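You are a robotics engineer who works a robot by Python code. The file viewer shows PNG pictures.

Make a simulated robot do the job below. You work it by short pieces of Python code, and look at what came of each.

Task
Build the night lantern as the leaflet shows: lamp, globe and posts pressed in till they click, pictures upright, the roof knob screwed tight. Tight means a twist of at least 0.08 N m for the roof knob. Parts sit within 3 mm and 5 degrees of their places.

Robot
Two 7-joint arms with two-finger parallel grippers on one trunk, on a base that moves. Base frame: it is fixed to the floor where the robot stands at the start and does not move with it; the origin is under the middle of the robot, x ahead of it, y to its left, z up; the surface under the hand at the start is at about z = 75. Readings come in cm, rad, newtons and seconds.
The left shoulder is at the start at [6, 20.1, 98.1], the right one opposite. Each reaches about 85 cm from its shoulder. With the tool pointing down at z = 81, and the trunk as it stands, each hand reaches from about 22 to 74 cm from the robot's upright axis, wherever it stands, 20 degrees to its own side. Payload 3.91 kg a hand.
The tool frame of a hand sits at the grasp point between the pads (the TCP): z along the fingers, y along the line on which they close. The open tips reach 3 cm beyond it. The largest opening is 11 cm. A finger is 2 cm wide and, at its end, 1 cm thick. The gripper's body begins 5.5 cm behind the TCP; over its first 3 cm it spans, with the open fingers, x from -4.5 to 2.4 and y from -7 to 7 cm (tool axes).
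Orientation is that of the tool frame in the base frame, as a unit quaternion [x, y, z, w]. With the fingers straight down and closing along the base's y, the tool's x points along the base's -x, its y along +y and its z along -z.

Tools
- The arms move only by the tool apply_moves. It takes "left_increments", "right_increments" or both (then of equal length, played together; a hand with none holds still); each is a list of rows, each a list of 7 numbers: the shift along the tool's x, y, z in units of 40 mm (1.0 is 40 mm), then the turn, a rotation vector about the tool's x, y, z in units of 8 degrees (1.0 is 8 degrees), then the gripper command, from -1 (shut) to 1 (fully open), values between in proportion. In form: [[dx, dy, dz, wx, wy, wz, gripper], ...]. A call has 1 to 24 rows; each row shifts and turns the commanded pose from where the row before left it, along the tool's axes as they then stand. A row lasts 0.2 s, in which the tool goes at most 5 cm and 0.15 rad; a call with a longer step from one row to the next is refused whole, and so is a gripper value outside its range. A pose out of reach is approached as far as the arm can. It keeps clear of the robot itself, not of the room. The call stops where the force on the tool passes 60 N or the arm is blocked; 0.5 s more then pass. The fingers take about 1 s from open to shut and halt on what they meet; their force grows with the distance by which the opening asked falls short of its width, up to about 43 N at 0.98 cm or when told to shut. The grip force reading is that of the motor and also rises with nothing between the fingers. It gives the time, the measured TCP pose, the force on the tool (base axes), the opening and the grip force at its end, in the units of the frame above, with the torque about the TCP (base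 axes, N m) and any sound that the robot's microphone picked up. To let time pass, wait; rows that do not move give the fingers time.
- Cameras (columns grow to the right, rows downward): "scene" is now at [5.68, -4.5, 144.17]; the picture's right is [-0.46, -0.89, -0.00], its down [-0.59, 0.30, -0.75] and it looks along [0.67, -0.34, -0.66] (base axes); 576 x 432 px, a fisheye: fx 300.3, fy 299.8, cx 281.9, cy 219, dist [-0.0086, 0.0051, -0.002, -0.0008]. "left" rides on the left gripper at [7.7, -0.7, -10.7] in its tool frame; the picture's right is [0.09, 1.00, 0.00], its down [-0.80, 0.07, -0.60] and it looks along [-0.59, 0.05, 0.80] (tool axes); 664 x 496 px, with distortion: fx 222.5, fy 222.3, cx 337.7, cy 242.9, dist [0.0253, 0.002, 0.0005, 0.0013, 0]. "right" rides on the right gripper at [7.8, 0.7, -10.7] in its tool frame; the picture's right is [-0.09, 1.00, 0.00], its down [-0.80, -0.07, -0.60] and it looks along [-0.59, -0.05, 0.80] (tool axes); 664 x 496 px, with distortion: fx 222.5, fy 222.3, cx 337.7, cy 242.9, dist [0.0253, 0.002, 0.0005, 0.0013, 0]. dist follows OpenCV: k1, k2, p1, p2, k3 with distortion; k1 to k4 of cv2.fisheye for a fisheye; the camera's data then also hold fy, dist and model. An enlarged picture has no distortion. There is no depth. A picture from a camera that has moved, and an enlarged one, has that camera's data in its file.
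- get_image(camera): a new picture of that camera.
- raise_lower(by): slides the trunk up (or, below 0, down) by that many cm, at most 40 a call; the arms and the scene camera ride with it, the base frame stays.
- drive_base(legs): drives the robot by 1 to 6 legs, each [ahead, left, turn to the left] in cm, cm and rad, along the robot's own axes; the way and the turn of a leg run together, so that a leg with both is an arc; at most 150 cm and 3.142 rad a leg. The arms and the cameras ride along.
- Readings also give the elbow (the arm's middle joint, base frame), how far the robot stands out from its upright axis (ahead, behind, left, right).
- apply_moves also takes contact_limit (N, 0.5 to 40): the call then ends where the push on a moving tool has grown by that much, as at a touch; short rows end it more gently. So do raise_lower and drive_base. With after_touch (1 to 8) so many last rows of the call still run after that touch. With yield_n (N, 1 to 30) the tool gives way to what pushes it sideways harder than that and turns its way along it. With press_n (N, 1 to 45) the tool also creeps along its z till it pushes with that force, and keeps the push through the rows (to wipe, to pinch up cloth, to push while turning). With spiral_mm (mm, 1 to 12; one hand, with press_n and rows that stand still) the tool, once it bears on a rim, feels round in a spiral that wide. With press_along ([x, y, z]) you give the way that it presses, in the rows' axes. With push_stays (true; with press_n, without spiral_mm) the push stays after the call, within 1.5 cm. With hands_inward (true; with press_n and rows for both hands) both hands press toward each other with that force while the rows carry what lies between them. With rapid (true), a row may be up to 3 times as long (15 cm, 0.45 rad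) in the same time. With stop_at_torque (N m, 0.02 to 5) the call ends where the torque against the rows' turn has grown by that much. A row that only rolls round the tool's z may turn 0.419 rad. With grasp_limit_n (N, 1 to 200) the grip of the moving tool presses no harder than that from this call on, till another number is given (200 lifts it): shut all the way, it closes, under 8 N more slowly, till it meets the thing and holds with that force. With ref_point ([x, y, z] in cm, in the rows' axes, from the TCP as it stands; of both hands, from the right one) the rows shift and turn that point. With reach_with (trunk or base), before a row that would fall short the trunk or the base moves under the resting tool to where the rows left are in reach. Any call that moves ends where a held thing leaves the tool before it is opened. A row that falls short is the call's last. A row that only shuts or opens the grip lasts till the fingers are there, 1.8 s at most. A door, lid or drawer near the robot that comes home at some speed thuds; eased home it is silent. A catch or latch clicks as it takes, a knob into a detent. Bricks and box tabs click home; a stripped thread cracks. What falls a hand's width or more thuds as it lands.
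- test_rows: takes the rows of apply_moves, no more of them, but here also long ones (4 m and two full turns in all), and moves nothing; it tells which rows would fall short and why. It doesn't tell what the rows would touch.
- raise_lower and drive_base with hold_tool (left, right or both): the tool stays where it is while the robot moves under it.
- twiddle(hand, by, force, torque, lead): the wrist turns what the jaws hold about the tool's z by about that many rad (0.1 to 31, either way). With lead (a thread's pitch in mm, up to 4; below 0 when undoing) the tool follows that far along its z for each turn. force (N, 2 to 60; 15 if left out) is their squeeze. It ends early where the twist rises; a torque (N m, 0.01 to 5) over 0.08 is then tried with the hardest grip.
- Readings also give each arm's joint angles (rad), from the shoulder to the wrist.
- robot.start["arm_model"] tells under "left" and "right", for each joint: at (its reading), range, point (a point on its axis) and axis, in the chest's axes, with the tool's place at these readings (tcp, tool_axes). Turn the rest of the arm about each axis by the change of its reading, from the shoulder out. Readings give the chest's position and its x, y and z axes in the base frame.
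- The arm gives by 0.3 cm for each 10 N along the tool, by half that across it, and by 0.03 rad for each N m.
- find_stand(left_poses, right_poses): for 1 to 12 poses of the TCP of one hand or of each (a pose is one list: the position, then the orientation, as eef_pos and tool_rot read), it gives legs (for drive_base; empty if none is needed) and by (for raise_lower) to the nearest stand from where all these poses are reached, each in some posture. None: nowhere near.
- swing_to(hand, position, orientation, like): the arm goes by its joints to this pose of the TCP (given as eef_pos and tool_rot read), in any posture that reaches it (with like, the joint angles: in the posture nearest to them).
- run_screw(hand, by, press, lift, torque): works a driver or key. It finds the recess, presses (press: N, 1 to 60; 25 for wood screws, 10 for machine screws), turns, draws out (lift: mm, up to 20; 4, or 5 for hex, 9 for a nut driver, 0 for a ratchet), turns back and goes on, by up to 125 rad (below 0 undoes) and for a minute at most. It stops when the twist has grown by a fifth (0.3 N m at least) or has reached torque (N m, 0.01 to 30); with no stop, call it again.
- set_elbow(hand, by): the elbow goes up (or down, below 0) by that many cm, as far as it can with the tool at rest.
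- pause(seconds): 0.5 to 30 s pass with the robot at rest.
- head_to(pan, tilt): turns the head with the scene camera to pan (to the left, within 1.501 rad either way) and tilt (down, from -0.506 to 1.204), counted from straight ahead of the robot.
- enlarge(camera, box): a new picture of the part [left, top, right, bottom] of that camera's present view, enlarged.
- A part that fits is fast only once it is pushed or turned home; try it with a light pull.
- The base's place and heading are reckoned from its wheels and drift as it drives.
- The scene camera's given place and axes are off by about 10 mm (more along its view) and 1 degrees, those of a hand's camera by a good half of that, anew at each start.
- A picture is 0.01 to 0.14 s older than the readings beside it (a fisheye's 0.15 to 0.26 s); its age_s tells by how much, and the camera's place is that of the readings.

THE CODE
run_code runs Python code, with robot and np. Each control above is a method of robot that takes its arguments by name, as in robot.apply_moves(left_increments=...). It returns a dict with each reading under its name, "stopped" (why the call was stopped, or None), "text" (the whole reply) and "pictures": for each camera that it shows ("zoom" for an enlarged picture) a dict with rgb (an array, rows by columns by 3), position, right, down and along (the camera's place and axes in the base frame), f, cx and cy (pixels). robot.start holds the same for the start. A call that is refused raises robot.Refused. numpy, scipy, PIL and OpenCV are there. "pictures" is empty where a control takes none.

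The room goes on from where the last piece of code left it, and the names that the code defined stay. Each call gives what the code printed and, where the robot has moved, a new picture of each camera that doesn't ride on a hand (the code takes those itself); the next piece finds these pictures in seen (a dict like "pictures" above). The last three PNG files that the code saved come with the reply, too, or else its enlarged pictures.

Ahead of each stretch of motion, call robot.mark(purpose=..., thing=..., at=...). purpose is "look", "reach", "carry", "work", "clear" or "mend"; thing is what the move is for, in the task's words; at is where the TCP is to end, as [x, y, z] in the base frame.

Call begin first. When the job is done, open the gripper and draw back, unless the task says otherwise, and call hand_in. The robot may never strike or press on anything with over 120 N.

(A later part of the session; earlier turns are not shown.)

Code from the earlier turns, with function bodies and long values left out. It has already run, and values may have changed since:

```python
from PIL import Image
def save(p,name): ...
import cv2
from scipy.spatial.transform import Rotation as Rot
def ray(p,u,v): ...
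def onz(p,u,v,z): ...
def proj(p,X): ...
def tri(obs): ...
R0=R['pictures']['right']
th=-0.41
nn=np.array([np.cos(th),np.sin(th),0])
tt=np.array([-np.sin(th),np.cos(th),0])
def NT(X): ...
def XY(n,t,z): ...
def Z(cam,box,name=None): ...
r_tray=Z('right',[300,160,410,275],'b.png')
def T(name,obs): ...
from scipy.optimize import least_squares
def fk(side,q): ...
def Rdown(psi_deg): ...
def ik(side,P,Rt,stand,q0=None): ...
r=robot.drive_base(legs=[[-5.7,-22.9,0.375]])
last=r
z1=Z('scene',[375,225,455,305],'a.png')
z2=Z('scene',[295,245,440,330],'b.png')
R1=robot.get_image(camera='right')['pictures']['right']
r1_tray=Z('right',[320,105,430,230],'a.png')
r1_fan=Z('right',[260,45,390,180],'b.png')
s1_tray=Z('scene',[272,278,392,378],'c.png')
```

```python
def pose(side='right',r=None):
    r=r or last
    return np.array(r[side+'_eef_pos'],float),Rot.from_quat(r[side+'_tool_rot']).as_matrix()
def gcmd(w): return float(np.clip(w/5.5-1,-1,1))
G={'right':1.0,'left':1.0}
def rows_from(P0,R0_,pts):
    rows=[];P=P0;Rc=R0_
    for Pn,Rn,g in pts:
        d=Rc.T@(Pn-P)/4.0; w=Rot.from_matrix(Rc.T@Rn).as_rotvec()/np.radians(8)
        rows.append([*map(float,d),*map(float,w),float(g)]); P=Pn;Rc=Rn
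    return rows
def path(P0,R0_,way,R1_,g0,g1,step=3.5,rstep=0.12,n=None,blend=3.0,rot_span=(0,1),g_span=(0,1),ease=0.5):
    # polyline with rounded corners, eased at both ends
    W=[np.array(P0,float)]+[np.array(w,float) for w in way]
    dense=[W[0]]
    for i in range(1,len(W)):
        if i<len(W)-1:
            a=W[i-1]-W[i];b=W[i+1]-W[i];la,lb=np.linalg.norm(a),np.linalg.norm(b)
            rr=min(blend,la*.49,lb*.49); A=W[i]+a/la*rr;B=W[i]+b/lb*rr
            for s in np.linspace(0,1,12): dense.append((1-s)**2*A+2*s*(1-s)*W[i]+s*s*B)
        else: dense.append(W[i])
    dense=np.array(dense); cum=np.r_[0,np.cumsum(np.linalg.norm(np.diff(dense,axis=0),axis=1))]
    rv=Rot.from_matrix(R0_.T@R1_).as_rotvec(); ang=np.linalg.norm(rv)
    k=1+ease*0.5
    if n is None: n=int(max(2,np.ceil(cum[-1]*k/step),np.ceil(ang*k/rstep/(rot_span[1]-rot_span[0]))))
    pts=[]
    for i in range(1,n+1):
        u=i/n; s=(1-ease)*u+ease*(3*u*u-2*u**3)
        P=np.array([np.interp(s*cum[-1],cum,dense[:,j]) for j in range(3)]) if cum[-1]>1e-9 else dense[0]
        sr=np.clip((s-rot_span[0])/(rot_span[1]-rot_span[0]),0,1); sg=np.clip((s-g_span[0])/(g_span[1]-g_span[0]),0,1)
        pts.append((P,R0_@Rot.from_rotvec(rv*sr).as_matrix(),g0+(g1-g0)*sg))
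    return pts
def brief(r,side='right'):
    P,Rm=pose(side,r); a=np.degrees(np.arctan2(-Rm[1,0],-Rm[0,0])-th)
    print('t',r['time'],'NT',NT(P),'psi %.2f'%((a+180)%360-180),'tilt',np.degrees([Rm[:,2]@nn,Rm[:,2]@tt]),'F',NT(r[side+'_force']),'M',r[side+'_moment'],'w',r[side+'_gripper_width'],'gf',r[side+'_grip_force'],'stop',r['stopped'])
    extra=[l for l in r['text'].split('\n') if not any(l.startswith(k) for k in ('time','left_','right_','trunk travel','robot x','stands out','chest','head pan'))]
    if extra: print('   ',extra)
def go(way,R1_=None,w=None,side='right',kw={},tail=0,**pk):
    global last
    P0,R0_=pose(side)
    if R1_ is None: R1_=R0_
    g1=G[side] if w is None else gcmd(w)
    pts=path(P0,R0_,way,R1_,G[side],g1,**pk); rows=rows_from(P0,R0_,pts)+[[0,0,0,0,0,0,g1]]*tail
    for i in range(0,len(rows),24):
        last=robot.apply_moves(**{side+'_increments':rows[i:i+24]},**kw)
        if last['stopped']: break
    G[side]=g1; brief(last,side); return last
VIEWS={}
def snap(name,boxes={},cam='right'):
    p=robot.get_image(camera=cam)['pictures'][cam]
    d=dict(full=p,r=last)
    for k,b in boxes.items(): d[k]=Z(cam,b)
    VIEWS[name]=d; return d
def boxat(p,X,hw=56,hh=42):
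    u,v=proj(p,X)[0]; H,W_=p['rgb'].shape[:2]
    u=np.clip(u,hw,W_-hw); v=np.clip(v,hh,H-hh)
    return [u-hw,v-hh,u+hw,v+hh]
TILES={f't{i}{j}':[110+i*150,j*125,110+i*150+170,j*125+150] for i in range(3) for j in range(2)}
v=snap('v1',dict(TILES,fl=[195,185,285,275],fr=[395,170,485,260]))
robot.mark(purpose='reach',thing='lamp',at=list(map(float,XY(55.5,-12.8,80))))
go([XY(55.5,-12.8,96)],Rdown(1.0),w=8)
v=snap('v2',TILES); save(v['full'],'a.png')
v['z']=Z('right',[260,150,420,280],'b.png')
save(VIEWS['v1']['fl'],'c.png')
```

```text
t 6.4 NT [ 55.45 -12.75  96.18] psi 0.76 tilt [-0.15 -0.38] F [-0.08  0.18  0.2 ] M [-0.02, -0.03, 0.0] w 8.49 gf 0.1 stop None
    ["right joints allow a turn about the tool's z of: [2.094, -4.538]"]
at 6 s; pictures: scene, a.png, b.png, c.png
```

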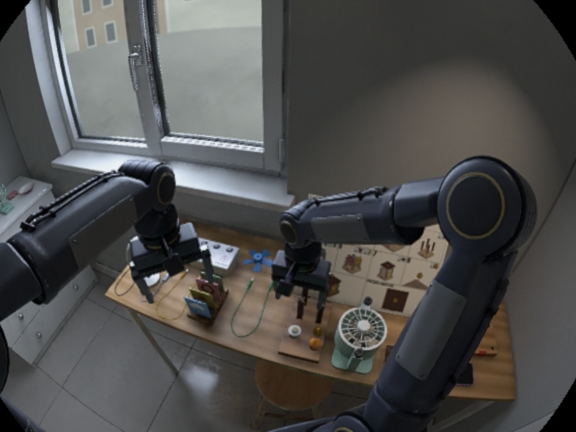

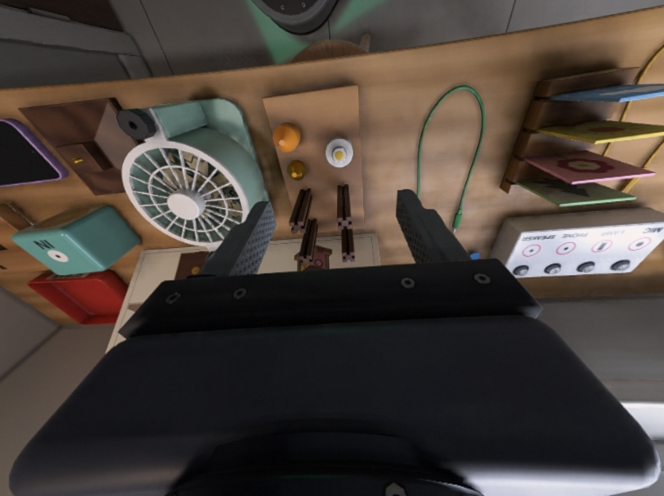

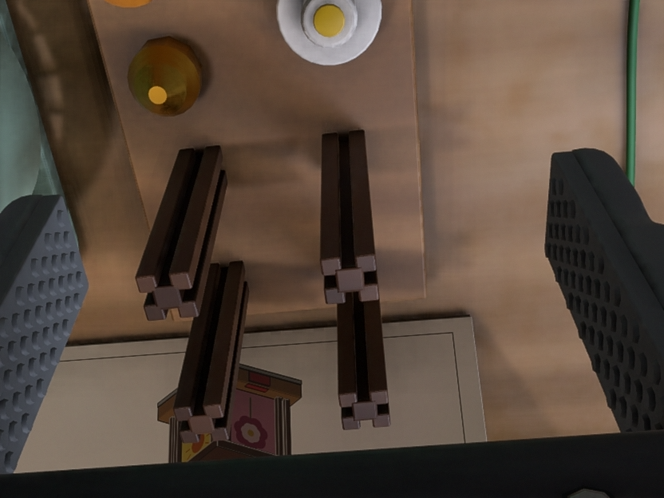

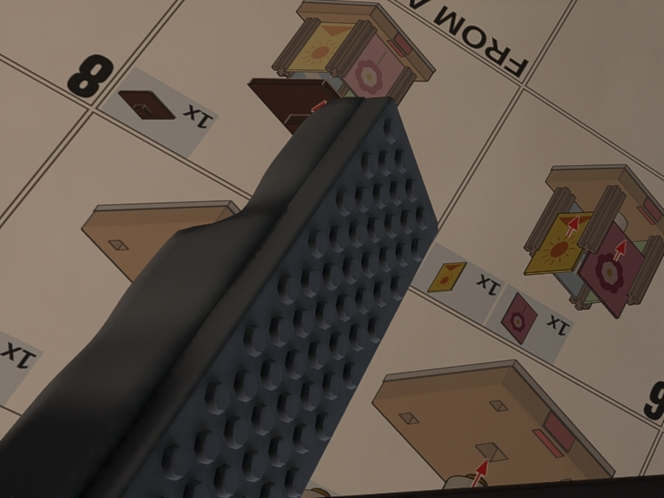

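```python
v=VIEWS['v2']
v['fl']=Z('right',[215,180,305,270]); v['fr']=Z('right',[370,170,460,260])
v['lamp']=Z('right',[260,105,372,189])
def mark_img(p,pts,col=(0,255,0),r=3,img=None):
    im=p['rgb'].astype(np.uint8).copy() if img is None else img
    for u,vv in pts:
        cv2.drawMarker(im,(int(round(u)),int(round(vv))),col,cv2.MARKER_CROSS,2*r+3,1)
    return im
ims=[]
for nm in ('v1','v2'):
    d=VIEWS[nm];P,Rm=pose('right',d['r']);w=d['r']['right_gripper_width']
    print(nm,Rm.T@(d['full']['position']-P),np.round(Rm.T@d['full']['along'],4).tolist(),np.round(Rm.T@d['full']['right'],4).tolist())
    row=[]
    for k,sg in (('fl',-1),('fr',1)):
        pts=proj(d[k],[P+Rm@np.array([x,sg*w/2,3]) for x in (1,-1)]); print(k,pts,d[k]['f'])
        row.append(mark_img(d[k],pts))
    ims.append(np.hstack(row))
Image.fromarray(ims[0]).save('a.png');Image.fromarray(ims[1]).save('b.png'); save(v['lamp'],'c.png')
```

```text
v1 [  7.81   0.7  -10.78] [-0.5903, -0.0569, 0.8053] [-0.0908, 0.9958, 0.0039]
fl [[431.1  139.53]
 [475.63 271.07]] 1232.2
fr [[224.11 149.51]
 [204.71 291.77]] 1234.4
v2 [  7.76   0.77 -10.52] [-0.5909, -0.053, 0.805] [-0.0891, 0.996, 0.0002]
fl [[403.43 165.58]
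 [442.69 299.79]] 1232.2
fr [[248.72 164.  ]
 [237.14 306.35]] 1233.3
at 6 s; pictures: a.png, b.png, c.png
```

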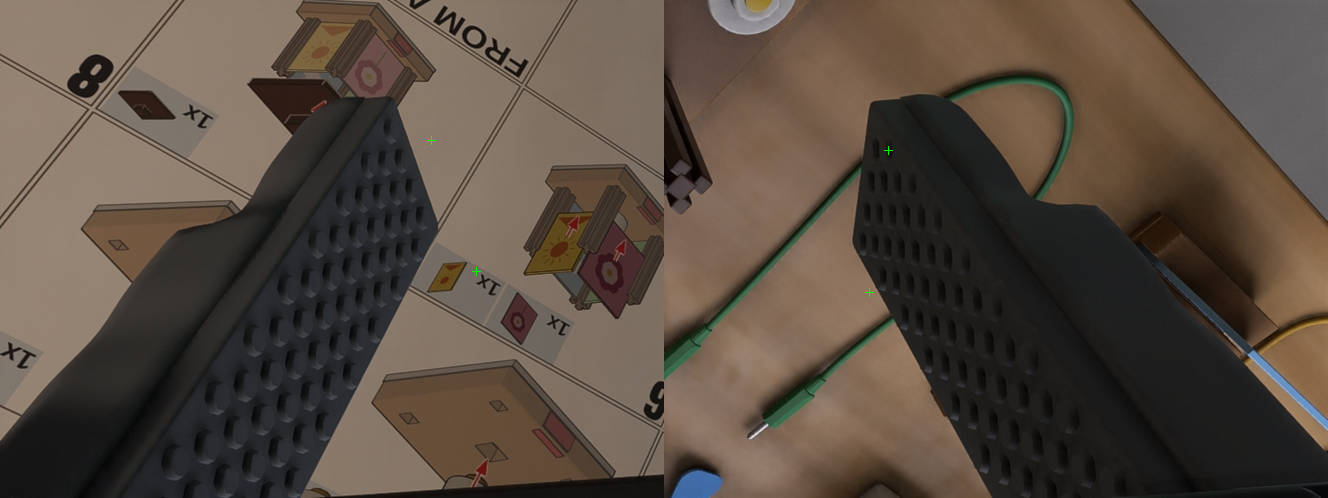

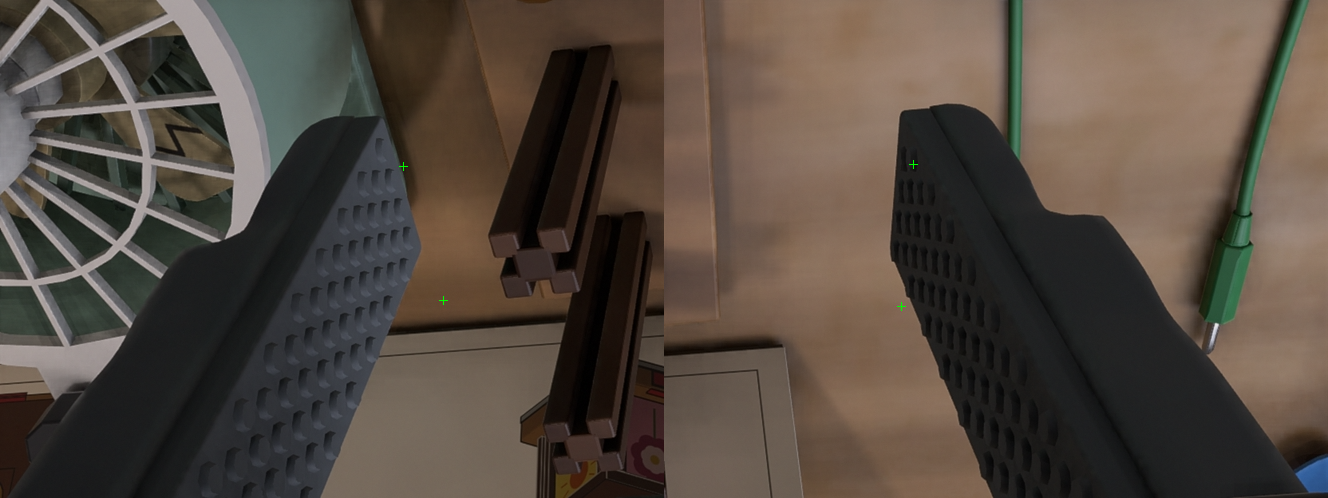

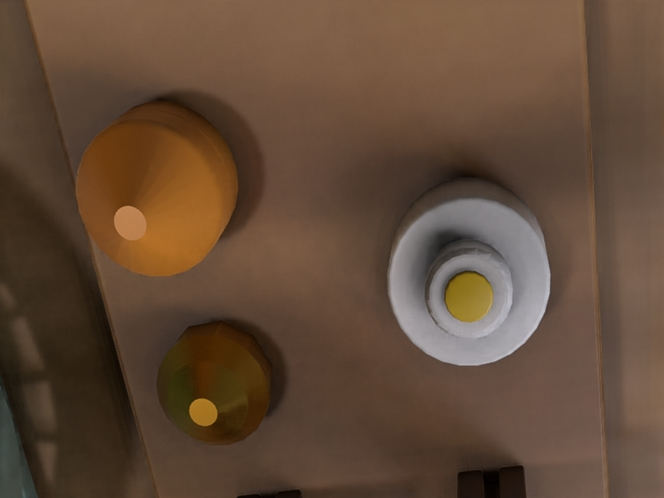

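```python
r=robot.get_image(camera='right'); print(r.keys()); print(r['text']); print(last['text'])
print({k:(np.round(v_,4).tolist() if k!='model' else v_) for k,v_ in r['pictures']['right'].items() if k!='rgb'})
print({k:(np.round(v_,4).tolist() if k!='model' else v_) for k,v_ in VIEWS['v2']['full'].items() if k!='rgb'})
print({k:(np.round(v_,4).tolist() if k!='model' else v_) for k,v_ in VIEWS['v2']['fl'].items() if k!='rgb'})
print(last['right_eef_pos'],last['right_tool_rot'])
```

```text
dict_keys(['stopped', 'text', 'taken', 'pictures'])
taken
time: 6.4
left_eef_pos: [41.33, -10.44, 108.57]
left_tool_rot: [-0.189, 0.982, 0.0, -0.001]
left_force: [0.1, 0.6, 0.3]
left_moment: [0.03, 0.0, 0.0]
left_gripper_width: 11.01
left_grip_force: 0.0
left_joint angles: [-0.712, 0.635, -0.08, 1.351, -0.236, 1.377, 0.714]
left_elbow: [12.1, -0.68, 134.96]
right_eef_pos: [45.77, -33.8, 96.18]
right_tool_rot: [0.197, 0.98, -0.003, -0.002]
right_force: [0.0, 0.2, 0.2]
right_moment: [-0.02, -0.03, 0.0]
right_gripper_width: 8.49
right_grip_force: 0.1
right_joint angles: [0.126, 0.288, 0.089, 1.955, -0.475, 0.946, 1.03]
right_elbow: [24.98, -48.51, 134.93]
right joints allow a turn about the tool's z of: [2.094, -4.538]
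trunk travel left (down, up): [-49.5, 9.5]
robot x, y, heading: [-1.34, -24.11, 0.385]
stands out: [49.8, 28.7, 29.8, 39.2]
chest position: [-1.03, -24.17, 105.03]
chest axes: [[0.9284, 0.3715, -0.0017], [-0.3715, 0.9284, 0.0008], [0.0019, -0.0001, 1.0]]
head pan, tilt: [-0.475, 0.721]
{'position': [38.96, -30.04, 106.72], 'right': [0.467, 0.8842, -0.0071], 'down': [0.7149, -0.3729, 0.5915], 'along': [0.5204, -0.2813, -0.8062], 'f': 222.5, 'cx': 337.7, 'cy': 242.9, 'fy': 222.3, 'dist': [0.0253, 0.002, 0.0005, 0.0013, 0.0], 'model': 'radial', 'age_s': 0.045}
{'position': [38.96, -30.04, 106.72], 'right': [0.467, 0.8842, -0.0071], 'down': [0.7149, -0.3729, 0.5915], 'along': [0.5204, -0.2813, -0.8062], 'f': 222.5, 'cx': 337.7, 'cy': 242.9, 'fy': 222.3, 'dist': [0.0253, 0.002, 0.0005, 0.0013, 0.0], 'model': 'radial', 'age_s': 0.045}
{'position': [38.96, -30.04, 106.72], 'right': [0.467, 0.8842, -0.0071], 'down': [0.7149, -0.3729, 0.5915], 'along': [0.5204, -0.2813, -0.8062], 'f': 1232.2, 'cx': 760.2, 'cy': 347.9, 'age_s': 0.045}
[45.77, -33.8, 96.18] [0.197, 0.98, -0.003, -0.002]
at 6 s; pictures: none, as the robot has not moved
```

```python
def camR(p): 
    M=np.stack([p['right'],p['down'],p['along']],1); U,_,Vt=np.linalg.svd(M); return U@Vt
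MS=[]
def addmount(p,r):
    P,Rm=pose('right',r); MS.append((Rm.T@(p['position']-P),Rm.T@camR(p)))
addmount(R0,robot.start); addmount(VIEWS['v1']['full'],VIEWS['v1']['r']); addmount(VIEWS['v2']['full'],VIEWS['v2']['r'])
def mount():
    return np.mean([m[0] for m in MS]+[np.array([7.8,.7,-10.7])]*3,0), Rot.from_matrix([m[1] for m in MS]).mean().as_matrix()
print(mount())
sift=cv2.SIFT_create(contrastThreshold=0.015)
def feats(d):
    if '_f' in d: return d['_f']
    xs=[];ds=[]
    for k,p in d.items():
        if k in('full','r') or not isinstance(p,dict) or 'model' in p: continue
        g=cv2.cvtColor(p['rgb'].astype(np.uint8),cv2.COLOR_RGB2GRAY)
        kp,de=sift.detectAndCompute(g,None)
        if de is None: continue
        xs+= [((q.pt[0]-p['cx'])/p['f'],(q.pt[1]-p['cy'])/p['f']) for q in kp]; ds.append(de)
    d['_f']=(np.array(xs),np.vstack(ds)); return d['_f']
def tri2(o1,d1,o2,d2):
    b=o2-o1; a11=(d1*d1).sum(1);a12=(d1*d2).sum(1);a22=(d2*d2).sum(1);b1=d1@b;b2=d2@b
    det=a11*a22-a12**2; s=(b1*a22-b2*a12)/det; t=(b1*a12-b2*a11)/det
    A=o1+s[:,None]*d1;B=o2+t[:,None]*d2
    nrm=np.cross(d1,d2); nrm/=np.linalg.norm(nrm,axis=1)[:,None]
    return (A+B)/2,(nrm@b),s,t
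def match(a,b,gate=0.8):
    xa,da=feats(VIEWS[a]);xb,db=feats(VIEWS[b])
    ms=cv2.BFMatcher().knnMatch(da,db,k=4); out=[]
    for m in ms:
        oth=[q for q in m[1:] if np.linalg.norm(xb[q.trainIdx]-xb[m[0].trainIdx])>0.005]
        if oth and m[0].distance<0.72*oth[0].distance: out.append((*xa[m[0].queryIdx],*xb[m[0].trainIdx]))
    out=np.array(out); pa,pb=VIEWS[a]['full'],VIEWS[b]['full']
    h=lambda x:np.c_[x,np.ones(len(x))]
    X,e,s,t=tri2(pa['position'],h(out[:,:2])@camR(pa).T,pb['position'],h(out[:,2:])@camR(pb).T)
    ok=(abs(e)<gate)&(X[:,2]>70)&(X[:,2]<101)&(s>8)&(t>8)&(np.linalg.norm(out[:,:2]-out[:,2:],axis=1)>0.01)
    print(a,b,len(out),ok.sum(),np.percentile(e[ok],[10,50,90]) if ok.any() else None); return out[ok]
MATCH={('v1','v2'):match('v1','v2')}
nx=lambda p,u,v:np.array([(u-p['cx'])/p['f'],(v-p['cy'])/p['f']])
FING=[]
for nm,k,sg,pts in [('v1','fl',-1,[(394,97),(437,227)]),('v1','fr',1,[(206,101),(189,240)]),('v2','fl',-1,[(382,116),(421,247)]),('v2','fr',1,[(237,111),(226,258)])]:
    w=VIEWS[nm]['r']['right_gripper_width']
    for x,pt in zip((1,-1),pts): FING.append((x,sg,w,nx(VIEWS[nm][k],*pt)))
CAL=np.zeros(6)
def corr(p,c=None):
    c=CAL if c is None else c; Rc=camR(p)
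    return np.array(p['position'])+Rc@c[:3], Rc@Rot.from_rotvec(c[3:]).as_matrix()
h=lambda x:np.c_[x,np.ones(len(x))]
def calib(verbose=True):
    global CAL,FP
    mt,mR=mount()
    def res(c):
        out=[]
        o=mt+mR@c[:3];Rc=mR@Rot.from_rotvec(c[3:6]).as_matrix()
        for x,sg,w,xy in FING:
            q=Rc.T@(np.array([x*c[6],sg*(w/2+c[7]),3+c[8]])-o); out+=list((q[:2]/q[2]-xy)/0.002)
        for (a,b),m in MATCH.items():
            oa,Ra=corr(VIEWS[a]['full'],c[:6]);ob,Rb=corr(VIEWS[b]['full'],c[:6])
            X,e,s,t=tri2(oa,h(m[:,:2])@Ra.T,ob,h(m[:,2:])@Rb.T)
            out+=list(e/(0.0015*np.hypot(s,t))*min(1,np.sqrt(60/len(m))))
        out+=list(c[:3]/0.5)+list(c[3:6]/0.01)+[(c[6]-1)/0.05,c[7]/0.05,c[8]/0.05]
        return np.array(out)
    s=least_squares(res,np.r_[CAL,1,0,0],loss='soft_l1'); CAL=s.x[:6]; FP=s.x[6:]
    if verbose:
        print('cal t',CAL[:3],'in tool',mR@CAL[:3],'r deg',np.degrees(CAL[3:]),'finger',FP)
        print('finger res',s.fun[:2*len(FING)]); print('match res',np.percentile(abs(s.fun[2*len(FING):-9]),[50,80,95]))
        sd=np.sqrt(np.diag(np.linalg.inv(s.jac.T@s.jac))); print('sd',sd[:3],np.degrees(sd[3:6]))
calib()
```

```text
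(array([  7.8 ,   0.7 , -10.67]), array([[-0.09, -0.8 , -0.59],
       [ 1.  , -0.07, -0.05],
       [ 0.  , -0.59,  0.8 ]]))
v1 v2 161 33 [-0.49 -0.08  0.2 ]
cal t [0.1  0.36 0.12] in tool [-0.37  0.07 -0.12] r deg [-0.82  0.59  0.36] finger [0.96 0.05 0.  ]
finger res [-0.84  0.29  0.59  0.35  0.45 -0.13 -0.24  0.38  0.3   0.25  0.54  0.34 -0.15 -0.29 -0.1  -3.55]
match res [0.68 3.31 9.97]
sd [0.04 0.04 0.19] [0.12 0.12 0.12]
at 6 s; pictures: none, as the robot has not moved
```

```python
def C(p,c=None):
    o,Rc=corr(p,c); q=dict(p); q['position']=o; q['right'],q['down'],q['along']=Rc.T; return q
def tiles(d): return [p for k,p in d.items() if isinstance(p,dict) and 'rgb' in p and 'model' not in p]
def ortho(ps,n0,n1,t0,t1,z,res=0.04):
    # picture: up = +n, right = -t
    ns=np.arange(n1,n0,-res); ts=np.arange(t1,t0,-res); N,Tt=np.meshgrid(ns,ts,indexing='ij')
    X=N[...,None]*nn+Tt[...,None]*tt+np.array([0,0,z]); out=np.zeros(N.shape+(3,),np.uint8); got=np.zeros(N.shape,bool)
    for p in sorted(ps,key=lambda p:-p['f']):
        o,Rc=corr(p); q=(X-o)@Rc; u=q[...,0]/q[...,2]*p['f']+p['cx']; vv=q[...,1]/q[...,2]*p['f']+p['cy']
        H,W_=p['rgb'].shape[:2]; m=(u>0)&(u<W_-1)&(vv>0)&(vv<H-1)&(q[...,2]>0)&~got
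        im=cv2.remap(p['rgb'].astype(np.uint8),u.astype(np.float32),vv.astype(np.float32),cv2.INTER_LINEAR); out[m]=im[m]; got|=m
    return out,got,X
def tonorm(p,X):
    o,Rc=corr(p); q=(np.atleast_2d(X)-o)@Rc; return q[:,:2]/q[:,2:]
def pmatch(a,b,reg,z,res=0.05,hw=24,sr=14,thr=0.85):
    A,ga,X=ortho(tiles(VIEWS[a]),*reg,z,res);B,gb,_=ortho(tiles(VIEWS[b]),*reg,z,res)
    f=lambda I:(lambda g:cv2.GaussianBlur(g,(0,0),1.2)-cv2.GaussianBlur(g,(0,0),8))(np.log(I.astype(np.float32).mean(2)+10))
    fa,fb=f(A),f(B); m=cv2.erode((ga&gb).astype(np.uint8),np.ones((2*(hw+sr)+1,)*2,np.uint8),borderValue=0,borderType=cv2.BORDER_CONSTANT)
    if m.sum()==0: return np.zeros((0,4))
    cs=cv2.goodFeaturesToTrack(fa,400,0.003,20,mask=m,blockSize=15); out=[]
    if cs is None: return np.zeros((0,4))
    for u,vv in cs[:,0].astype(int):
        rr=cv2.matchTemplate(fb[vv-hw-sr:vv+hw+sr+1,u-hw-sr:u+hw+sr+1],fa[vv-hw:vv+hw+1,u-hw:u+hw+1],cv2.TM_CCOEFF_NORMED)
        i,j=np.unravel_index(rr.argmax(),rr.shape)
        if rr[i,j]<thr or min(i,j)<1 or max(i,j)>2*sr-1: continue
        Hs=np.array([[rr[i+1,j]+rr[i-1,j]-2*rr[i,j],(rr[i+1,j+1]+rr[i-1,j-1]-rr[i+1,j-1]-rr[i-1,j+1])/4],[0,rr[i,j+1]+rr[i,j-1]-2*rr[i,j]]]);Hs[1,0]=Hs[0,1]
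        if np.linalg.eigvalsh(Hs)[1]>-0.006: continue
        di,dj=-np.linalg.solve(Hs,[(rr[i+1,j]-rr[i-1,j])/2,(rr[i,j+1]-rr[i,j-1])/2])+np.array([i,j])-sr
        Xa=X[vv,u];Xb=Xa-di*res*nn-dj*res*tt
        out.append((*tonorm(VIEWS[a]['full'],Xa)[0],*tonorm(VIEWS[b]['full'],Xb)[0]))
    return np.array(out).reshape(-1,4)
v2=VIEWS['v2']
man=[((417,256),'lamp',(469,296)),((370,143),'lamp',(130,222)),((306,209),'lamp',(203,412)),((277,327),'z',(167,297)),((362,393),'z',(350,280)),((208,405),'z',(203,425)),((291,465),'z',(365,411))]
MAN12=np.array([(*nx(r1_tray,*a),*nx(v2[k],*b)) for a,k,b in man])
ms=[MAN12]*3
for z in (75,76.3,77.5,82,83.5):
    m=pmatch('v1','v2',(44,80,-62,10),z); print(z,len(m)); ms.append(m)
MATCH={('v1','v2'):np.vstack(ms)}
FING[-1]=(-1,1,8.49,nx(v2['fr'],226,252))
calib()
for (a,k,b),nm in zip(man,'lamp globe knob pFR pFL pBR pBL'.split()): T(nm,[(C(r1_tray),*a),(C(v2[k]),*b)])
A=ortho(tiles(VIEWS['v1']),44,75,-40,5,76.3,0.05)[0];B=ortho(tiles(v2),44,75,-40,5,76.3,0.05)[0]
Image.fromarray(A).save('a.png');Image.fromarray(B).save('b.png')
```

```text
75 3
76.3 3
77.5 4
82 0
83.5 4
cal t [0.24 0.48 0.21] in tool [-0.53  0.19 -0.11] r deg [-0.36  0.14  0.17] finger [0.95 0.03 0.  ]
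finger res [-0.89 -0.    0.4   0.01  0.48  0.07  0.07  0.73  0.22  0.02  0.38  0.08 -0.49 -0.12 -0.18 -0.82]
match res [0.25 0.4  0.52]
sd [0.04 0.04 0.17] [0.11 0.13 0.12]
lamp [ 46.28 -33.55  78.84] NT [ 55.82 -12.33  78.84] [0. 0.]
globe [ 41.79 -38.39  80.24] NT [ 53.63 -18.55  80.24] [0.01 0.01]
knob [ 45.78 -39.8   78.64] NT [ 57.85 -18.26  78.64] [0.01 0.01]
pFR [ 49.43 -40.63  85.54] NT [ 61.53 -17.56  85.54] [0.01 0.01]
pFL [ 51.41 -35.57  85.55] NT [ 61.33 -12.13  85.55] [0. 0.]
pBR [ 54.17 -42.44  85.49] NT [ 66.59 -17.33  85.49] [0.02 0.02]
pBL [ 56.14 -37.41  85.52] NT [ 66.4  -11.93  85.52] [0.02 0.02]
at 6 s; pictures: a.png, b.png
```

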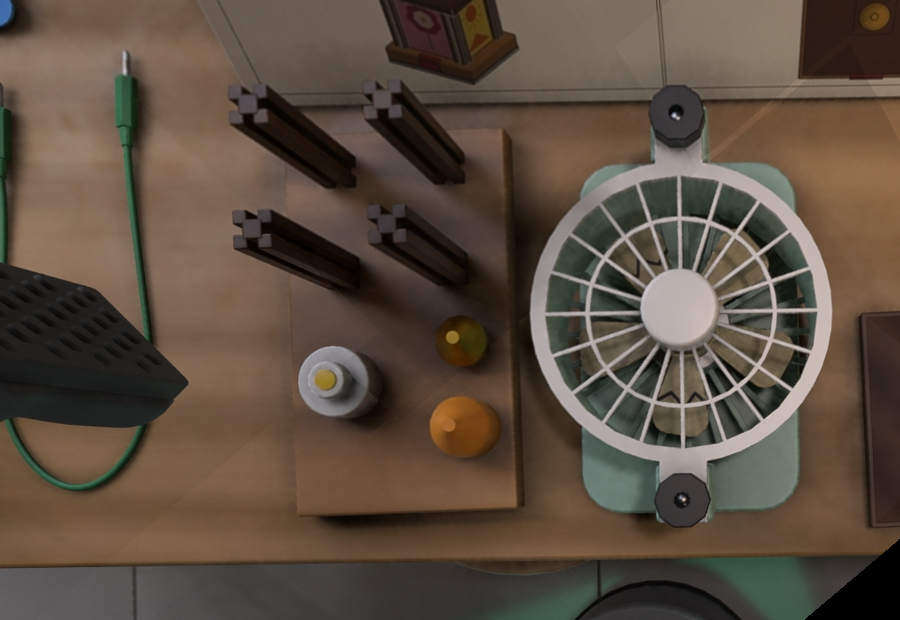

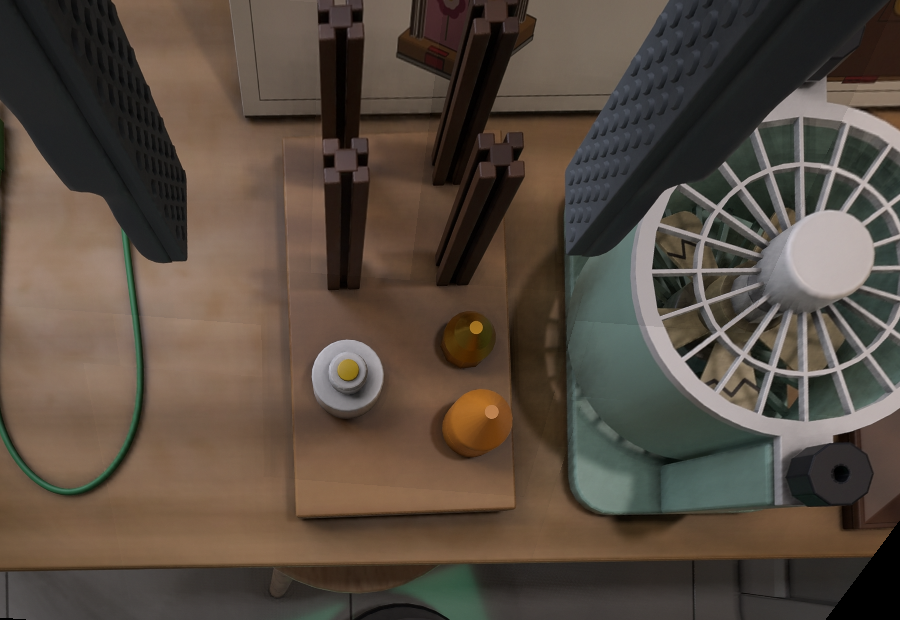

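```python
def circ(c,r,z,k=40): return np.array([XY(c[0]+r*np.cos(a),c[1]+r*np.sin(a),z) for a in np.linspace(0,2*np.pi,k)])
def poly(im,p,X,col=(0,255,0),closed=True):
    cv2.polylines(im,[np.round(proj(C(p),X)*16).astype(np.int32)],closed,col,1,cv2.LINE_AA,4); return im
def sq(c,hw,z,psi=0,hw2=None):
    a=np.radians(psi);hw2=hw if hw2 is None else hw2
    return np.array([XY(c[0]+x*hw*np.cos(a)-y*hw2*np.sin(a),c[1]+x*hw*np.sin(a)+y*hw2*np.cos(a),z) for x,y in [(1,1),(1,-1),(-1,-1),(-1,1)]])
Lz=Z('left',[0,40,170,200])
T('boardFR',[(C(r1_tray),384,18),(C(v2['full']),263,99)])
T('boardFL',[(C(r1_tray),537,174),(C(v2['full']),358,86)])
for p,nm in ((v2['lamp'],'a.png'),(r1_tray,'b.png')):
    im=p['rgb'].astype(np.uint8).copy()
    poly(im,p,circ((55.82,-12.33),1.7,77.75));poly(im,p,circ((55.82,-12.33),1.7,76.1),(255,0,0))
    poly(im,p,circ((53.63,-18.55),1.6,78.3));poly(im,p,circ((53.63,-18.55),1.6,76.1),(255,0,0))
    poly(im,p,circ((57.85,-18.26),1.25,77.3));poly(im,p,circ((57.85,-18.26),1.0,76.1),(255,0,0))
    Image.fromarray(im).save(nm)
save(Z('scene',[280,305,340,365]),'c.png')
```

```text
boardFR [ 37.28 -38.87  75.79] NT [ 49.68 -20.79  75.79] [0.05 0.05]
boardFL [ 41.33 -28.61  76.29] NT [49.31 -9.76 76.29] [0.02 0.02]
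at 6 s; pictures: a.png, b.png, c.png
```

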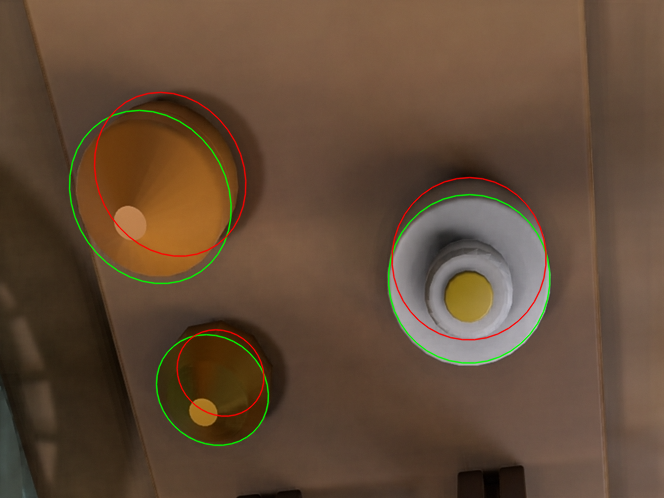

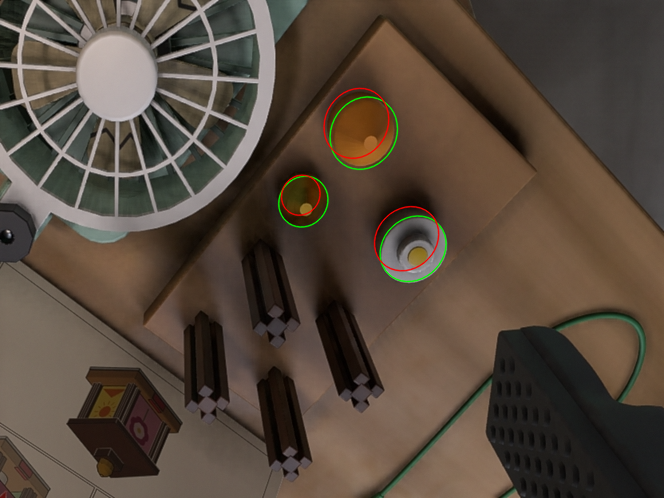

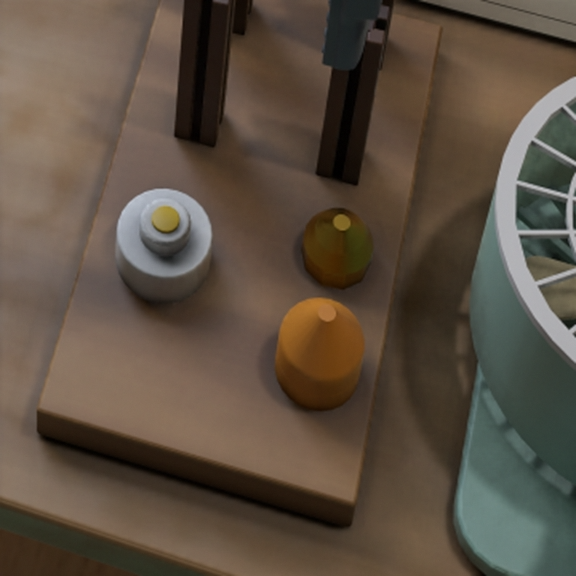

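```python
def cpose(add=True):
    p=robot.get_image(camera='right')['pictures']['right']
    key=tuple(np.round(p['position'],2))
    if add and key not in SEENK: SEENK.add(key); addmount(p,last)
    mt,mR=mount(); Rm=camR(p)@mR.T
    return np.array(p['position'])-Rm@mt,Rm
SEENK={tuple(np.round(VIEWS['v2']['full']['position'],2))}
def show(tag=''):
    P,Rm=cpose(); a=np.degrees(np.arctan2(-Rm[1,0],-Rm[0,0])-th)
    print('  cam-pose',tag,np.round(NT(P),2),'psi %.2f'%((a+180)%360-180),'tilt',np.degrees([Rm[:,2]@nn,Rm[:,2]@tt])); return P,Rm
def go(way,R1_=None,w=None,kw={},tail=0,g_at=0,left=None,**pk):
    global last
    P0,R0_=cpose()
    if R1_ is None: R1_=R0_
    g0=G['right']; g1=g0 if w is None else gcmd(w)
    pts=path(P0,R0_,way,R1_,g1,g1,**pk); pts=[(P,Rr,g1 if i>=g_at else g0) for i,(P,Rr,g) in enumerate(pts)]
    rows=rows_from(P0,R0_,pts)+[[0,0,0,0,0,0,g1]]*tail
    lrows=left(len(rows)) if left else None
    for i in range(0,len(rows),24):
        ex={'left_increments':lrows[i:i+24]} if left else {}
        last=robot.apply_moves(right_increments=rows[i:i+24],**ex,**kw)
        if last['stopped']: break
    G['right']=g1; brief(last); show(); return last
def grip(w,n=1,**kw):
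    global last
    G['right']=gcmd(w); last=robot.apply_moves(right_increments=[[0,0,0,0,0,0,G['right']]]*n,**kw); brief(last); show(); return last
show()
LAMP=(55.82,-12.33)
go([XY(*LAMP,88),XY(*LAMP,82.5)],Rdown(2.2),w=5.0,step=3.0,rot_span=(0,0.6))
v=snap('v3',dict(TILES,z=[265,140,395,260])); save(v['z'],'a.png'); save(v['full'],'b.png')
```

```text
cam-pose  [ 55.47 -12.68  96.03] psi 0.77 tilt [-0.21 -0.34]
t 8.8 NT [ 55.8  -12.45  82.64] psi 2.29 tilt [0.34 0.08] F [0.05 0.89 0.5 ] M [0.02, 0.02, 0.04] w 4.99 gf 0.1 stop None
    ["right joints allow a turn about the tool's z of: [3.316, -4.538]"]
  cam-pose  [ 55.9  -12.42  82.6 ] psi 2.27 tilt [0.35 0.08]
at 9 s; pictures: scene, a.png, b.png
```

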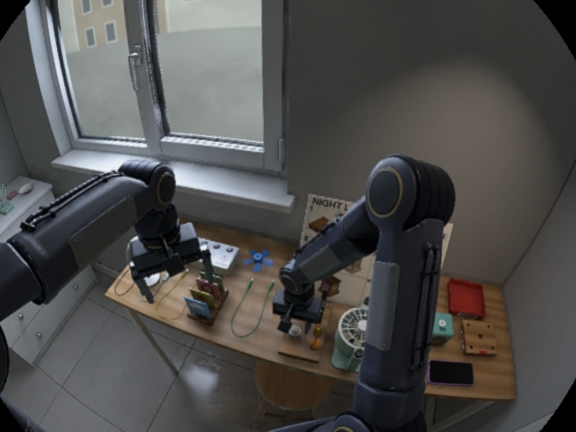

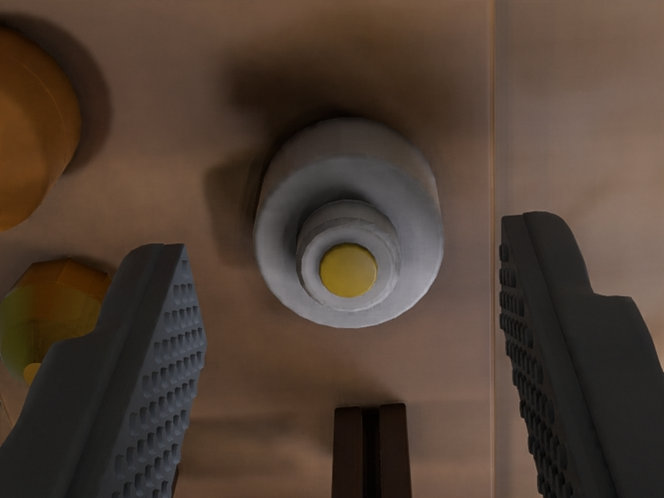

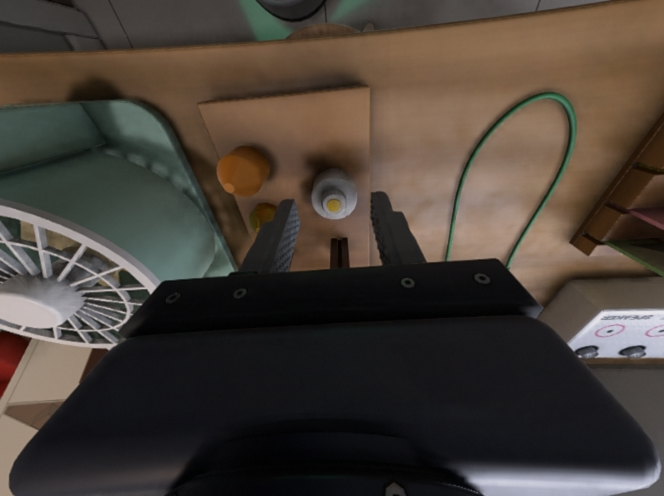

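```python
v3=VIEWS['v3']; w=v3['r']['right_gripper_width']
for x,sg,pt in [(1,-1,(185,244)),(-1,-1,(208,345)),(1,1,(502,216)),(-1,1,(499,322))]: FING.append((x,sg,w,nx(v3['z'],*pt)))
def blob(p,uv,tol=25,rad=45):
    im=cv2.GaussianBlur(p['rgb'].astype(np.float32),(0,0),1); u,vv=int(uv[0]),int(uv[1]); c=im[vv-2:vv+3,u-2:u+3].reshape(-1,3).mean(0)
    m=(np.linalg.norm(im-c,axis=2)<tol).astype(np.uint8); yy,xx=np.mgrid[:m.shape[0],:m.shape[1]]; m[(xx-u)**2+(yy-vv)**2>rad**2]=0
    n_,lab,st,ce=cv2.connectedComponentsWithStats(m); k=lab[vv,u]; return ce[k],st[k,4]
v3['g']=Z('right',[200,135,300,235],'a.png')
gp=proj(C(v3['g']),XY(53.63,-18.55,80.24))[0]; print(gp,blob(v3['g'],gp,18),blob(v3['z'],(348,270),40),blob(v2['lamp'],(469,296),40),blob(r1_tray,(417,256),40))
gb=blob(v3['g'],gp,18)[0]
m23=np.array([(*nx(v2['lamp'],469,296),*nx(v3['z'],348,270)),(*nx(v2['lamp'],130,222),*nx(v3['g'],*gb))])
m13=np.array([(*nx(r1_tray,417,256),*nx(v3['z'],348,270)),(*nx(r1_tray,370,143),*nx(v3['g'],*gb))])
MATCH[('v2','v3')]=np.vstack([m23]*3+[pmatch('v2','v3',(44,70,-30,15),z) for z in (74.6,76.1)])
MATCH[('v1','v3')]=np.vstack([m13]*3+[pmatch('v1','v3',(44,70,-30,15),z) for z in (74.6,76.1)])
print({k:len(m) for k,m in MATCH.items()})
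calib()
X=T('lamp',[(C(r1_tray),417,256),(C(v2['lamp']),469,296),(C(v3['z']),348,270)])
T('globe',[(C(r1_tray),370,143),(C(v2['lamp']),130,222),(C(v3['g']),*gb)])
T('postfoot',[(C(v2['z']),342,132),(C(v3['z']),370,406)])
```

```text
[237.26 246.61] (array([215.24, 252.1 ]), np.int32(566)) (array([347.91, 272.31]), np.int32(2091)) (array([468.3 , 296.84]), np.int32(1654)) (array([417.56, 256.03]), np.int32(245))
{('v1', 'v2'): 35, ('v2', 'v3'): 31, ('v1', 'v3'): 9}
cal t [0.23 0.4  0.14] in tool [-0.42  0.19 -0.13] r deg [-0.59  0.24 -0.16] finger [0.96 0.05 0.  ]
finger res [-1.21 -1.17  0.09 -0.5   0.52  1.22 -0.39  2.38 -0.15 -0.89 -0.05 -0.19 -0.31  0.74 -0.45  0.56  0.2  -0.9  -0.28 -0.94 -0.89  0.77  0.5  -0.11]
match res [0.52 1.5  2.74]
sd [0.02 0.04 0.11] [0.07 0.06 0.13]
lamp [ 46.25 -33.62  79.14] NT [ 55.82 -12.4   79.14] [0.04 0.09 0.08]
globe [ 41.75 -38.47  80.51] NT [ 53.62 -18.64  80.51] [0.06 0.1  0.1 ]
postfoot [ 50.38 -35.19  77.17] NT [ 60.24 -12.19  77.17] [0.01 0.01]
at 9 s; pictures: a.png
```

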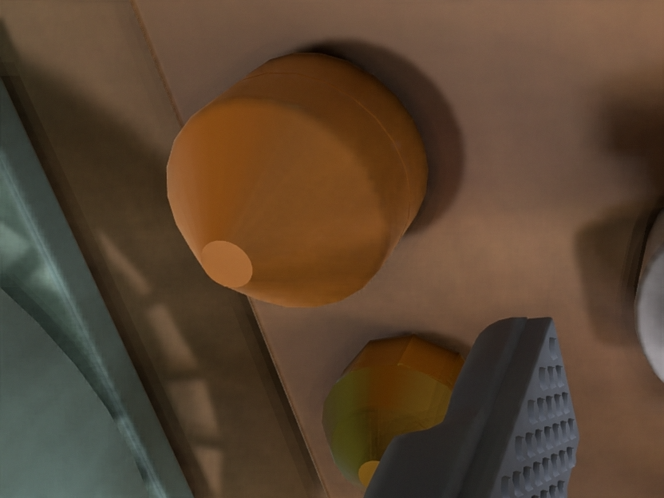

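```python
gb=(227,264)
m23=np.array([(*nx(v2['lamp'],468.5,296.5),*nx(v3['z'],348,270)),(*nx(v2['lamp'],130,222),*nx(v3['g'],*gb))])
m13=np.array([(*nx(r1_tray,417.5,256),*nx(v3['z'],348,270)),(*nx(r1_tray,370,143),*nx(v3['g'],*gb))])
MATCH[('v2','v3')][:6]=np.vstack([m23]*3); MATCH[('v1','v3')][:6]=np.vstack([m13]*3)
calib()
def rep():
    T('lamp',[(C(r1_tray),417.5,256),(C(v2['lamp']),468.5,296.5),(C(v3['z']),348,270)])
    T('globe',[(C(r1_tray),370,143),(C(v2['lamp']),130,222),(C(v3['g']),*gb)])
    T('lamp12',[(C(r1_tray),417.5,256),(C(v2['lamp']),468.5,296.5)])
    T('lamp23',[(C(v2['lamp']),468.5,296.5),(C(v3['z']),348,270)])
    T('globe12',[(C(r1_tray),370,143),(C(v2['lamp']),130,222)])
    T('globe23',[(C(v2['lamp']),130,222),(C(v3['g']),*gb)])
rep()
for m in MS: print(m[0],np.degrees(Rot.from_matrix(mount()[1].T@m[1]).as_rotvec()))
p=Z('right',[265,140,395,260]); print(blob(p,(348,270),40), np.abs(p['rgb'].astype(float)-v3['z']['rgb']).mean(),p['position'],v3['z']['position'])
```

```text
cal t [0.22 0.39 0.01] in tool [-0.34  0.19 -0.22] r deg [-0.7   0.28 -0.19] finger [ 0.97  0.08 -0.  ]
finger res [-0.86 -1.22  0.41 -0.57  0.17  1.48 -0.8   2.57 -0.08 -0.89  0.   -0.21 -0.32  0.94 -0.53  0.71 -0.14 -0.83 -0.63 -0.9  -0.43  0.9   0.87 -0.03]
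match res [0.66 0.98 2.  ]
sd [0.02 0.04 0.11] [0.06 0.06 0.13]
lamp [ 46.22 -33.6   79.27] NT [ 55.78 -12.39  79.27] [0.03 0.07 0.06]
globe [ 41.78 -38.44  80.59] NT [ 53.64 -18.6   80.59] [0.03 0.09 0.06]
lamp12 [ 46.24 -33.56  79.09] NT [ 55.79 -12.35  79.09] [0.01 0.01]
lamp23 [ 46.05 -33.5   79.75] NT [ 55.59 -12.36  79.75] [0.02 0.02]
globe12 [ 41.79 -38.42  80.39] NT [ 53.65 -18.58  80.39] [0.03 0.03]
globe23 [ 41.72 -38.21  81.06] NT [ 53.49 -18.41  81.06] [0.01 0.01]
[  7.8    0.64 -10.6 ] [-0.13  0.16  0.01]
[  7.81   0.7  -10.78] [ 0.08 -0.19 -0.04]
[  7.76   0.77 -10.52] [0.06 0.04 0.01]
[  7.68   0.73 -10.61] [-0.02 -0.01  0.01]
(array([347.95, 272.29]), np.int32(2094)) 1.6607353107207947 [ 39.25 -30.19  93.21] [ 39.25 -30.19  93.21]
at 9 s; pictures: 068_zoom.png
```

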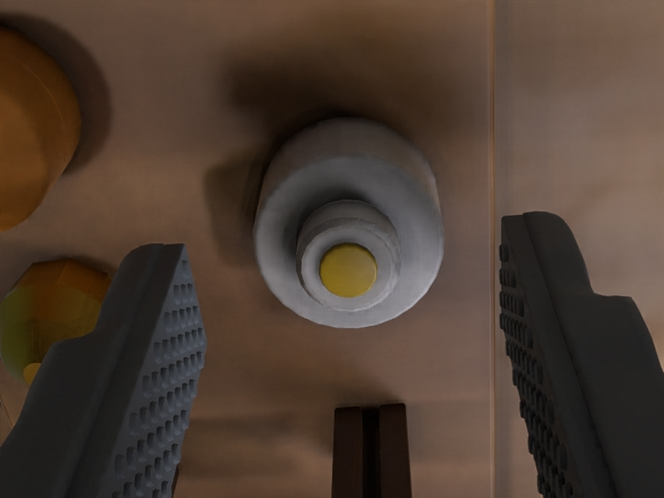

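```python
print(NT(onz(C(v3['z']),348,270,79.15)))
LAMP=(55.85,-12.39)
go([XY(*LAMP,79.85)],Rdown(2.2),kw=dict(contact_limit=6),n=3)
v=snap('v4',dict(z=[270,170,400,270])); save(v['z'],'a.png')
if not last['stopped']:
    grip(0)
    v=snap('v5',dict(z=[270,170,400,270])); save(v['z'],'b.png')
```

```text
[ 55.9  -12.41  79.15]
t 10.5 NT [ 55.9  -12.41  79.84] psi 2.29 tilt [-0.2  -0.16] F [-0.17 -0.62  0.  ] M [0.02, 0.01, 0.0] w 4.99 gf 0.0 stop None
    ["right joints allow a turn about the tool's z of: [3.316, -4.538]"]
  cam-pose  [ 55.88 -12.43  79.89] psi 2.37 tilt [-0.22 -0.13]
t 11.4 NT [ 55.89 -12.41  79.8 ] psi 2.29 tilt [0. 0.] F [ 0.59  0.15 -0.5 ] M [0.01, -0.02, 0.02] w 3.19 gf 43.2 stop None
    ["right joints allow a turn about the tool's z of: [3.316, -4.538]"]
  cam-pose  [ 55.93 -12.38  79.8 ] psi 2.28 tilt [0.06 0.02]
at 11 s; pictures: scene, a.png, b.png
```

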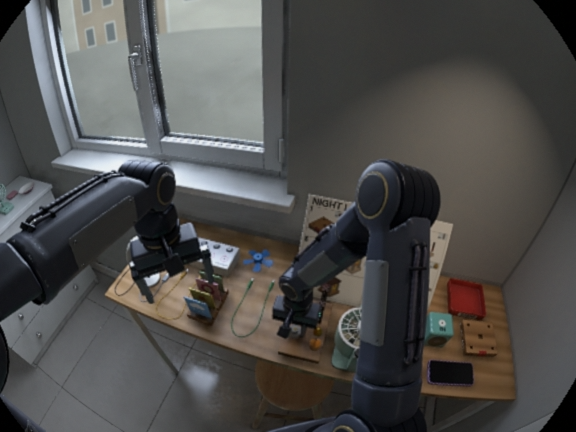

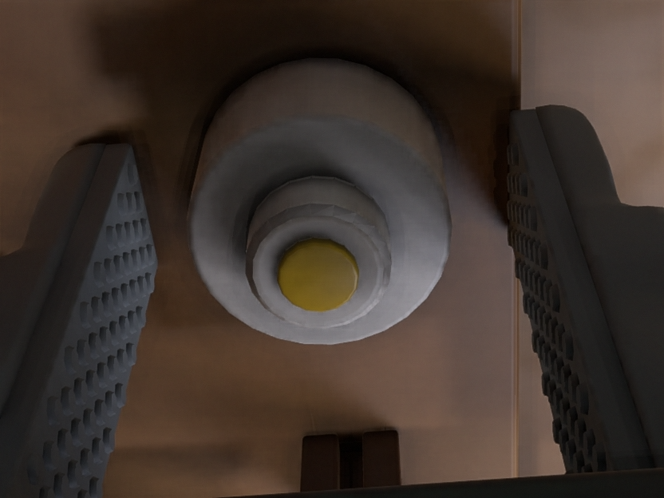

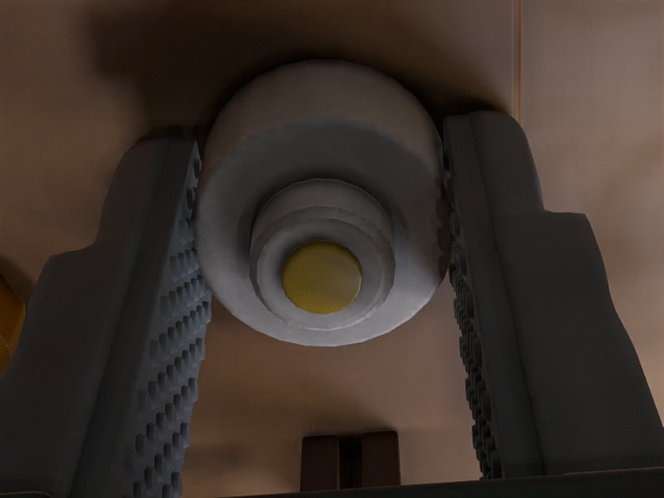

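```python
robot.mark(purpose='carry',thing='lamp',at=list(map(float,XY(65,-68,81.5))))
go([XY(55.93,-12.38,94),XY(64.5,-68,94),XY(64.5,-68,90)],Rdown(4),step=4.3,blend=6,rot_span=(0.2,0.9),ease=0.5)
v=snap('v6',dict(TILES,z=[250,120,420,270])); save(v['z'],'a.png'); save(v['full'],'b.png')
save(Z('scene',[272,300,342,365]),'c.png')
```

```text
t 16.1 NT [ 64.36 -68.07  89.96] psi 3.79 tilt [-0.17  0.2 ] F [ 0.71 -0.13 -0.3 ] M [-0.01, 0.01, 0.02] w 3.19 gf 43.2 stop None
    ["right joints allow a turn about the tool's z of: [4.363, -2.269]"]
  cam-pose  [ 64.45 -68.09  89.98] psi 3.86 tilt [-0.24  0.26]
at 16 s; pictures: scene, a.png, b.png, c.png
```

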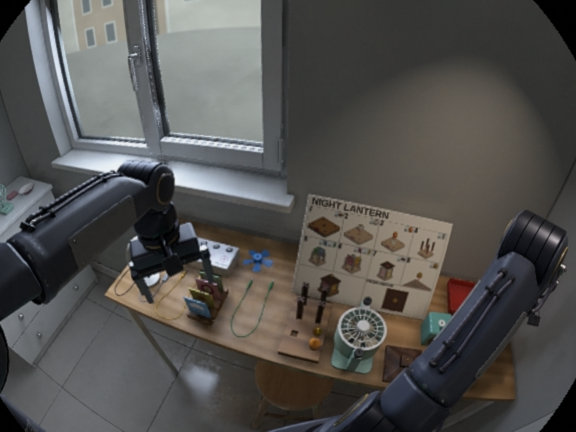

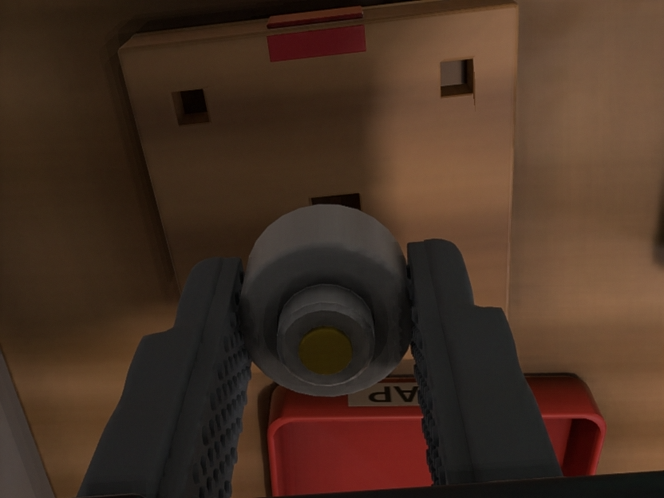

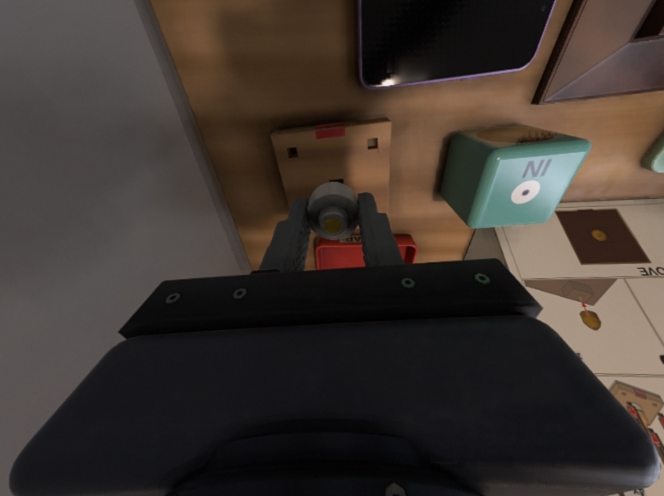

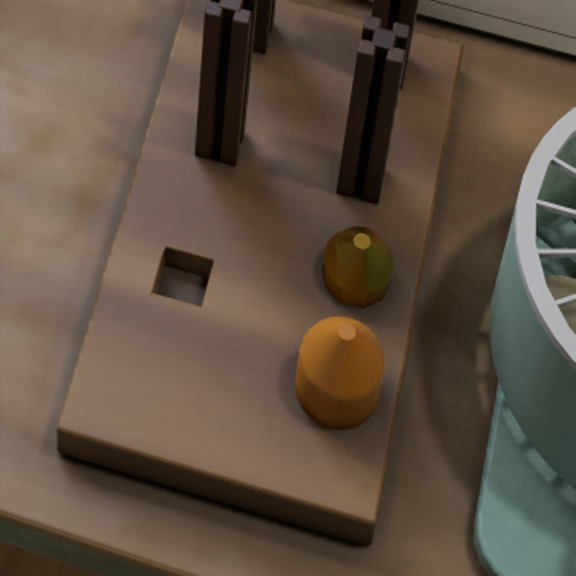

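```python
v6=VIEWS['v6']
v6['a']=Z('right',[262,112,373,195],'a.png'); v6['b']=Z('right',[310,108,421,191],'b.png')
im=cv2.resize(VIEWS['v1']['full']['rgb'][:120,:160].astype(np.uint8),None,fx=4,fy=4,interpolation=cv2.INTER_CUBIC); Image.fromarray(im).save('c.png')
```

```text
at 16 s; pictures: a.png, b.png, c.png
```

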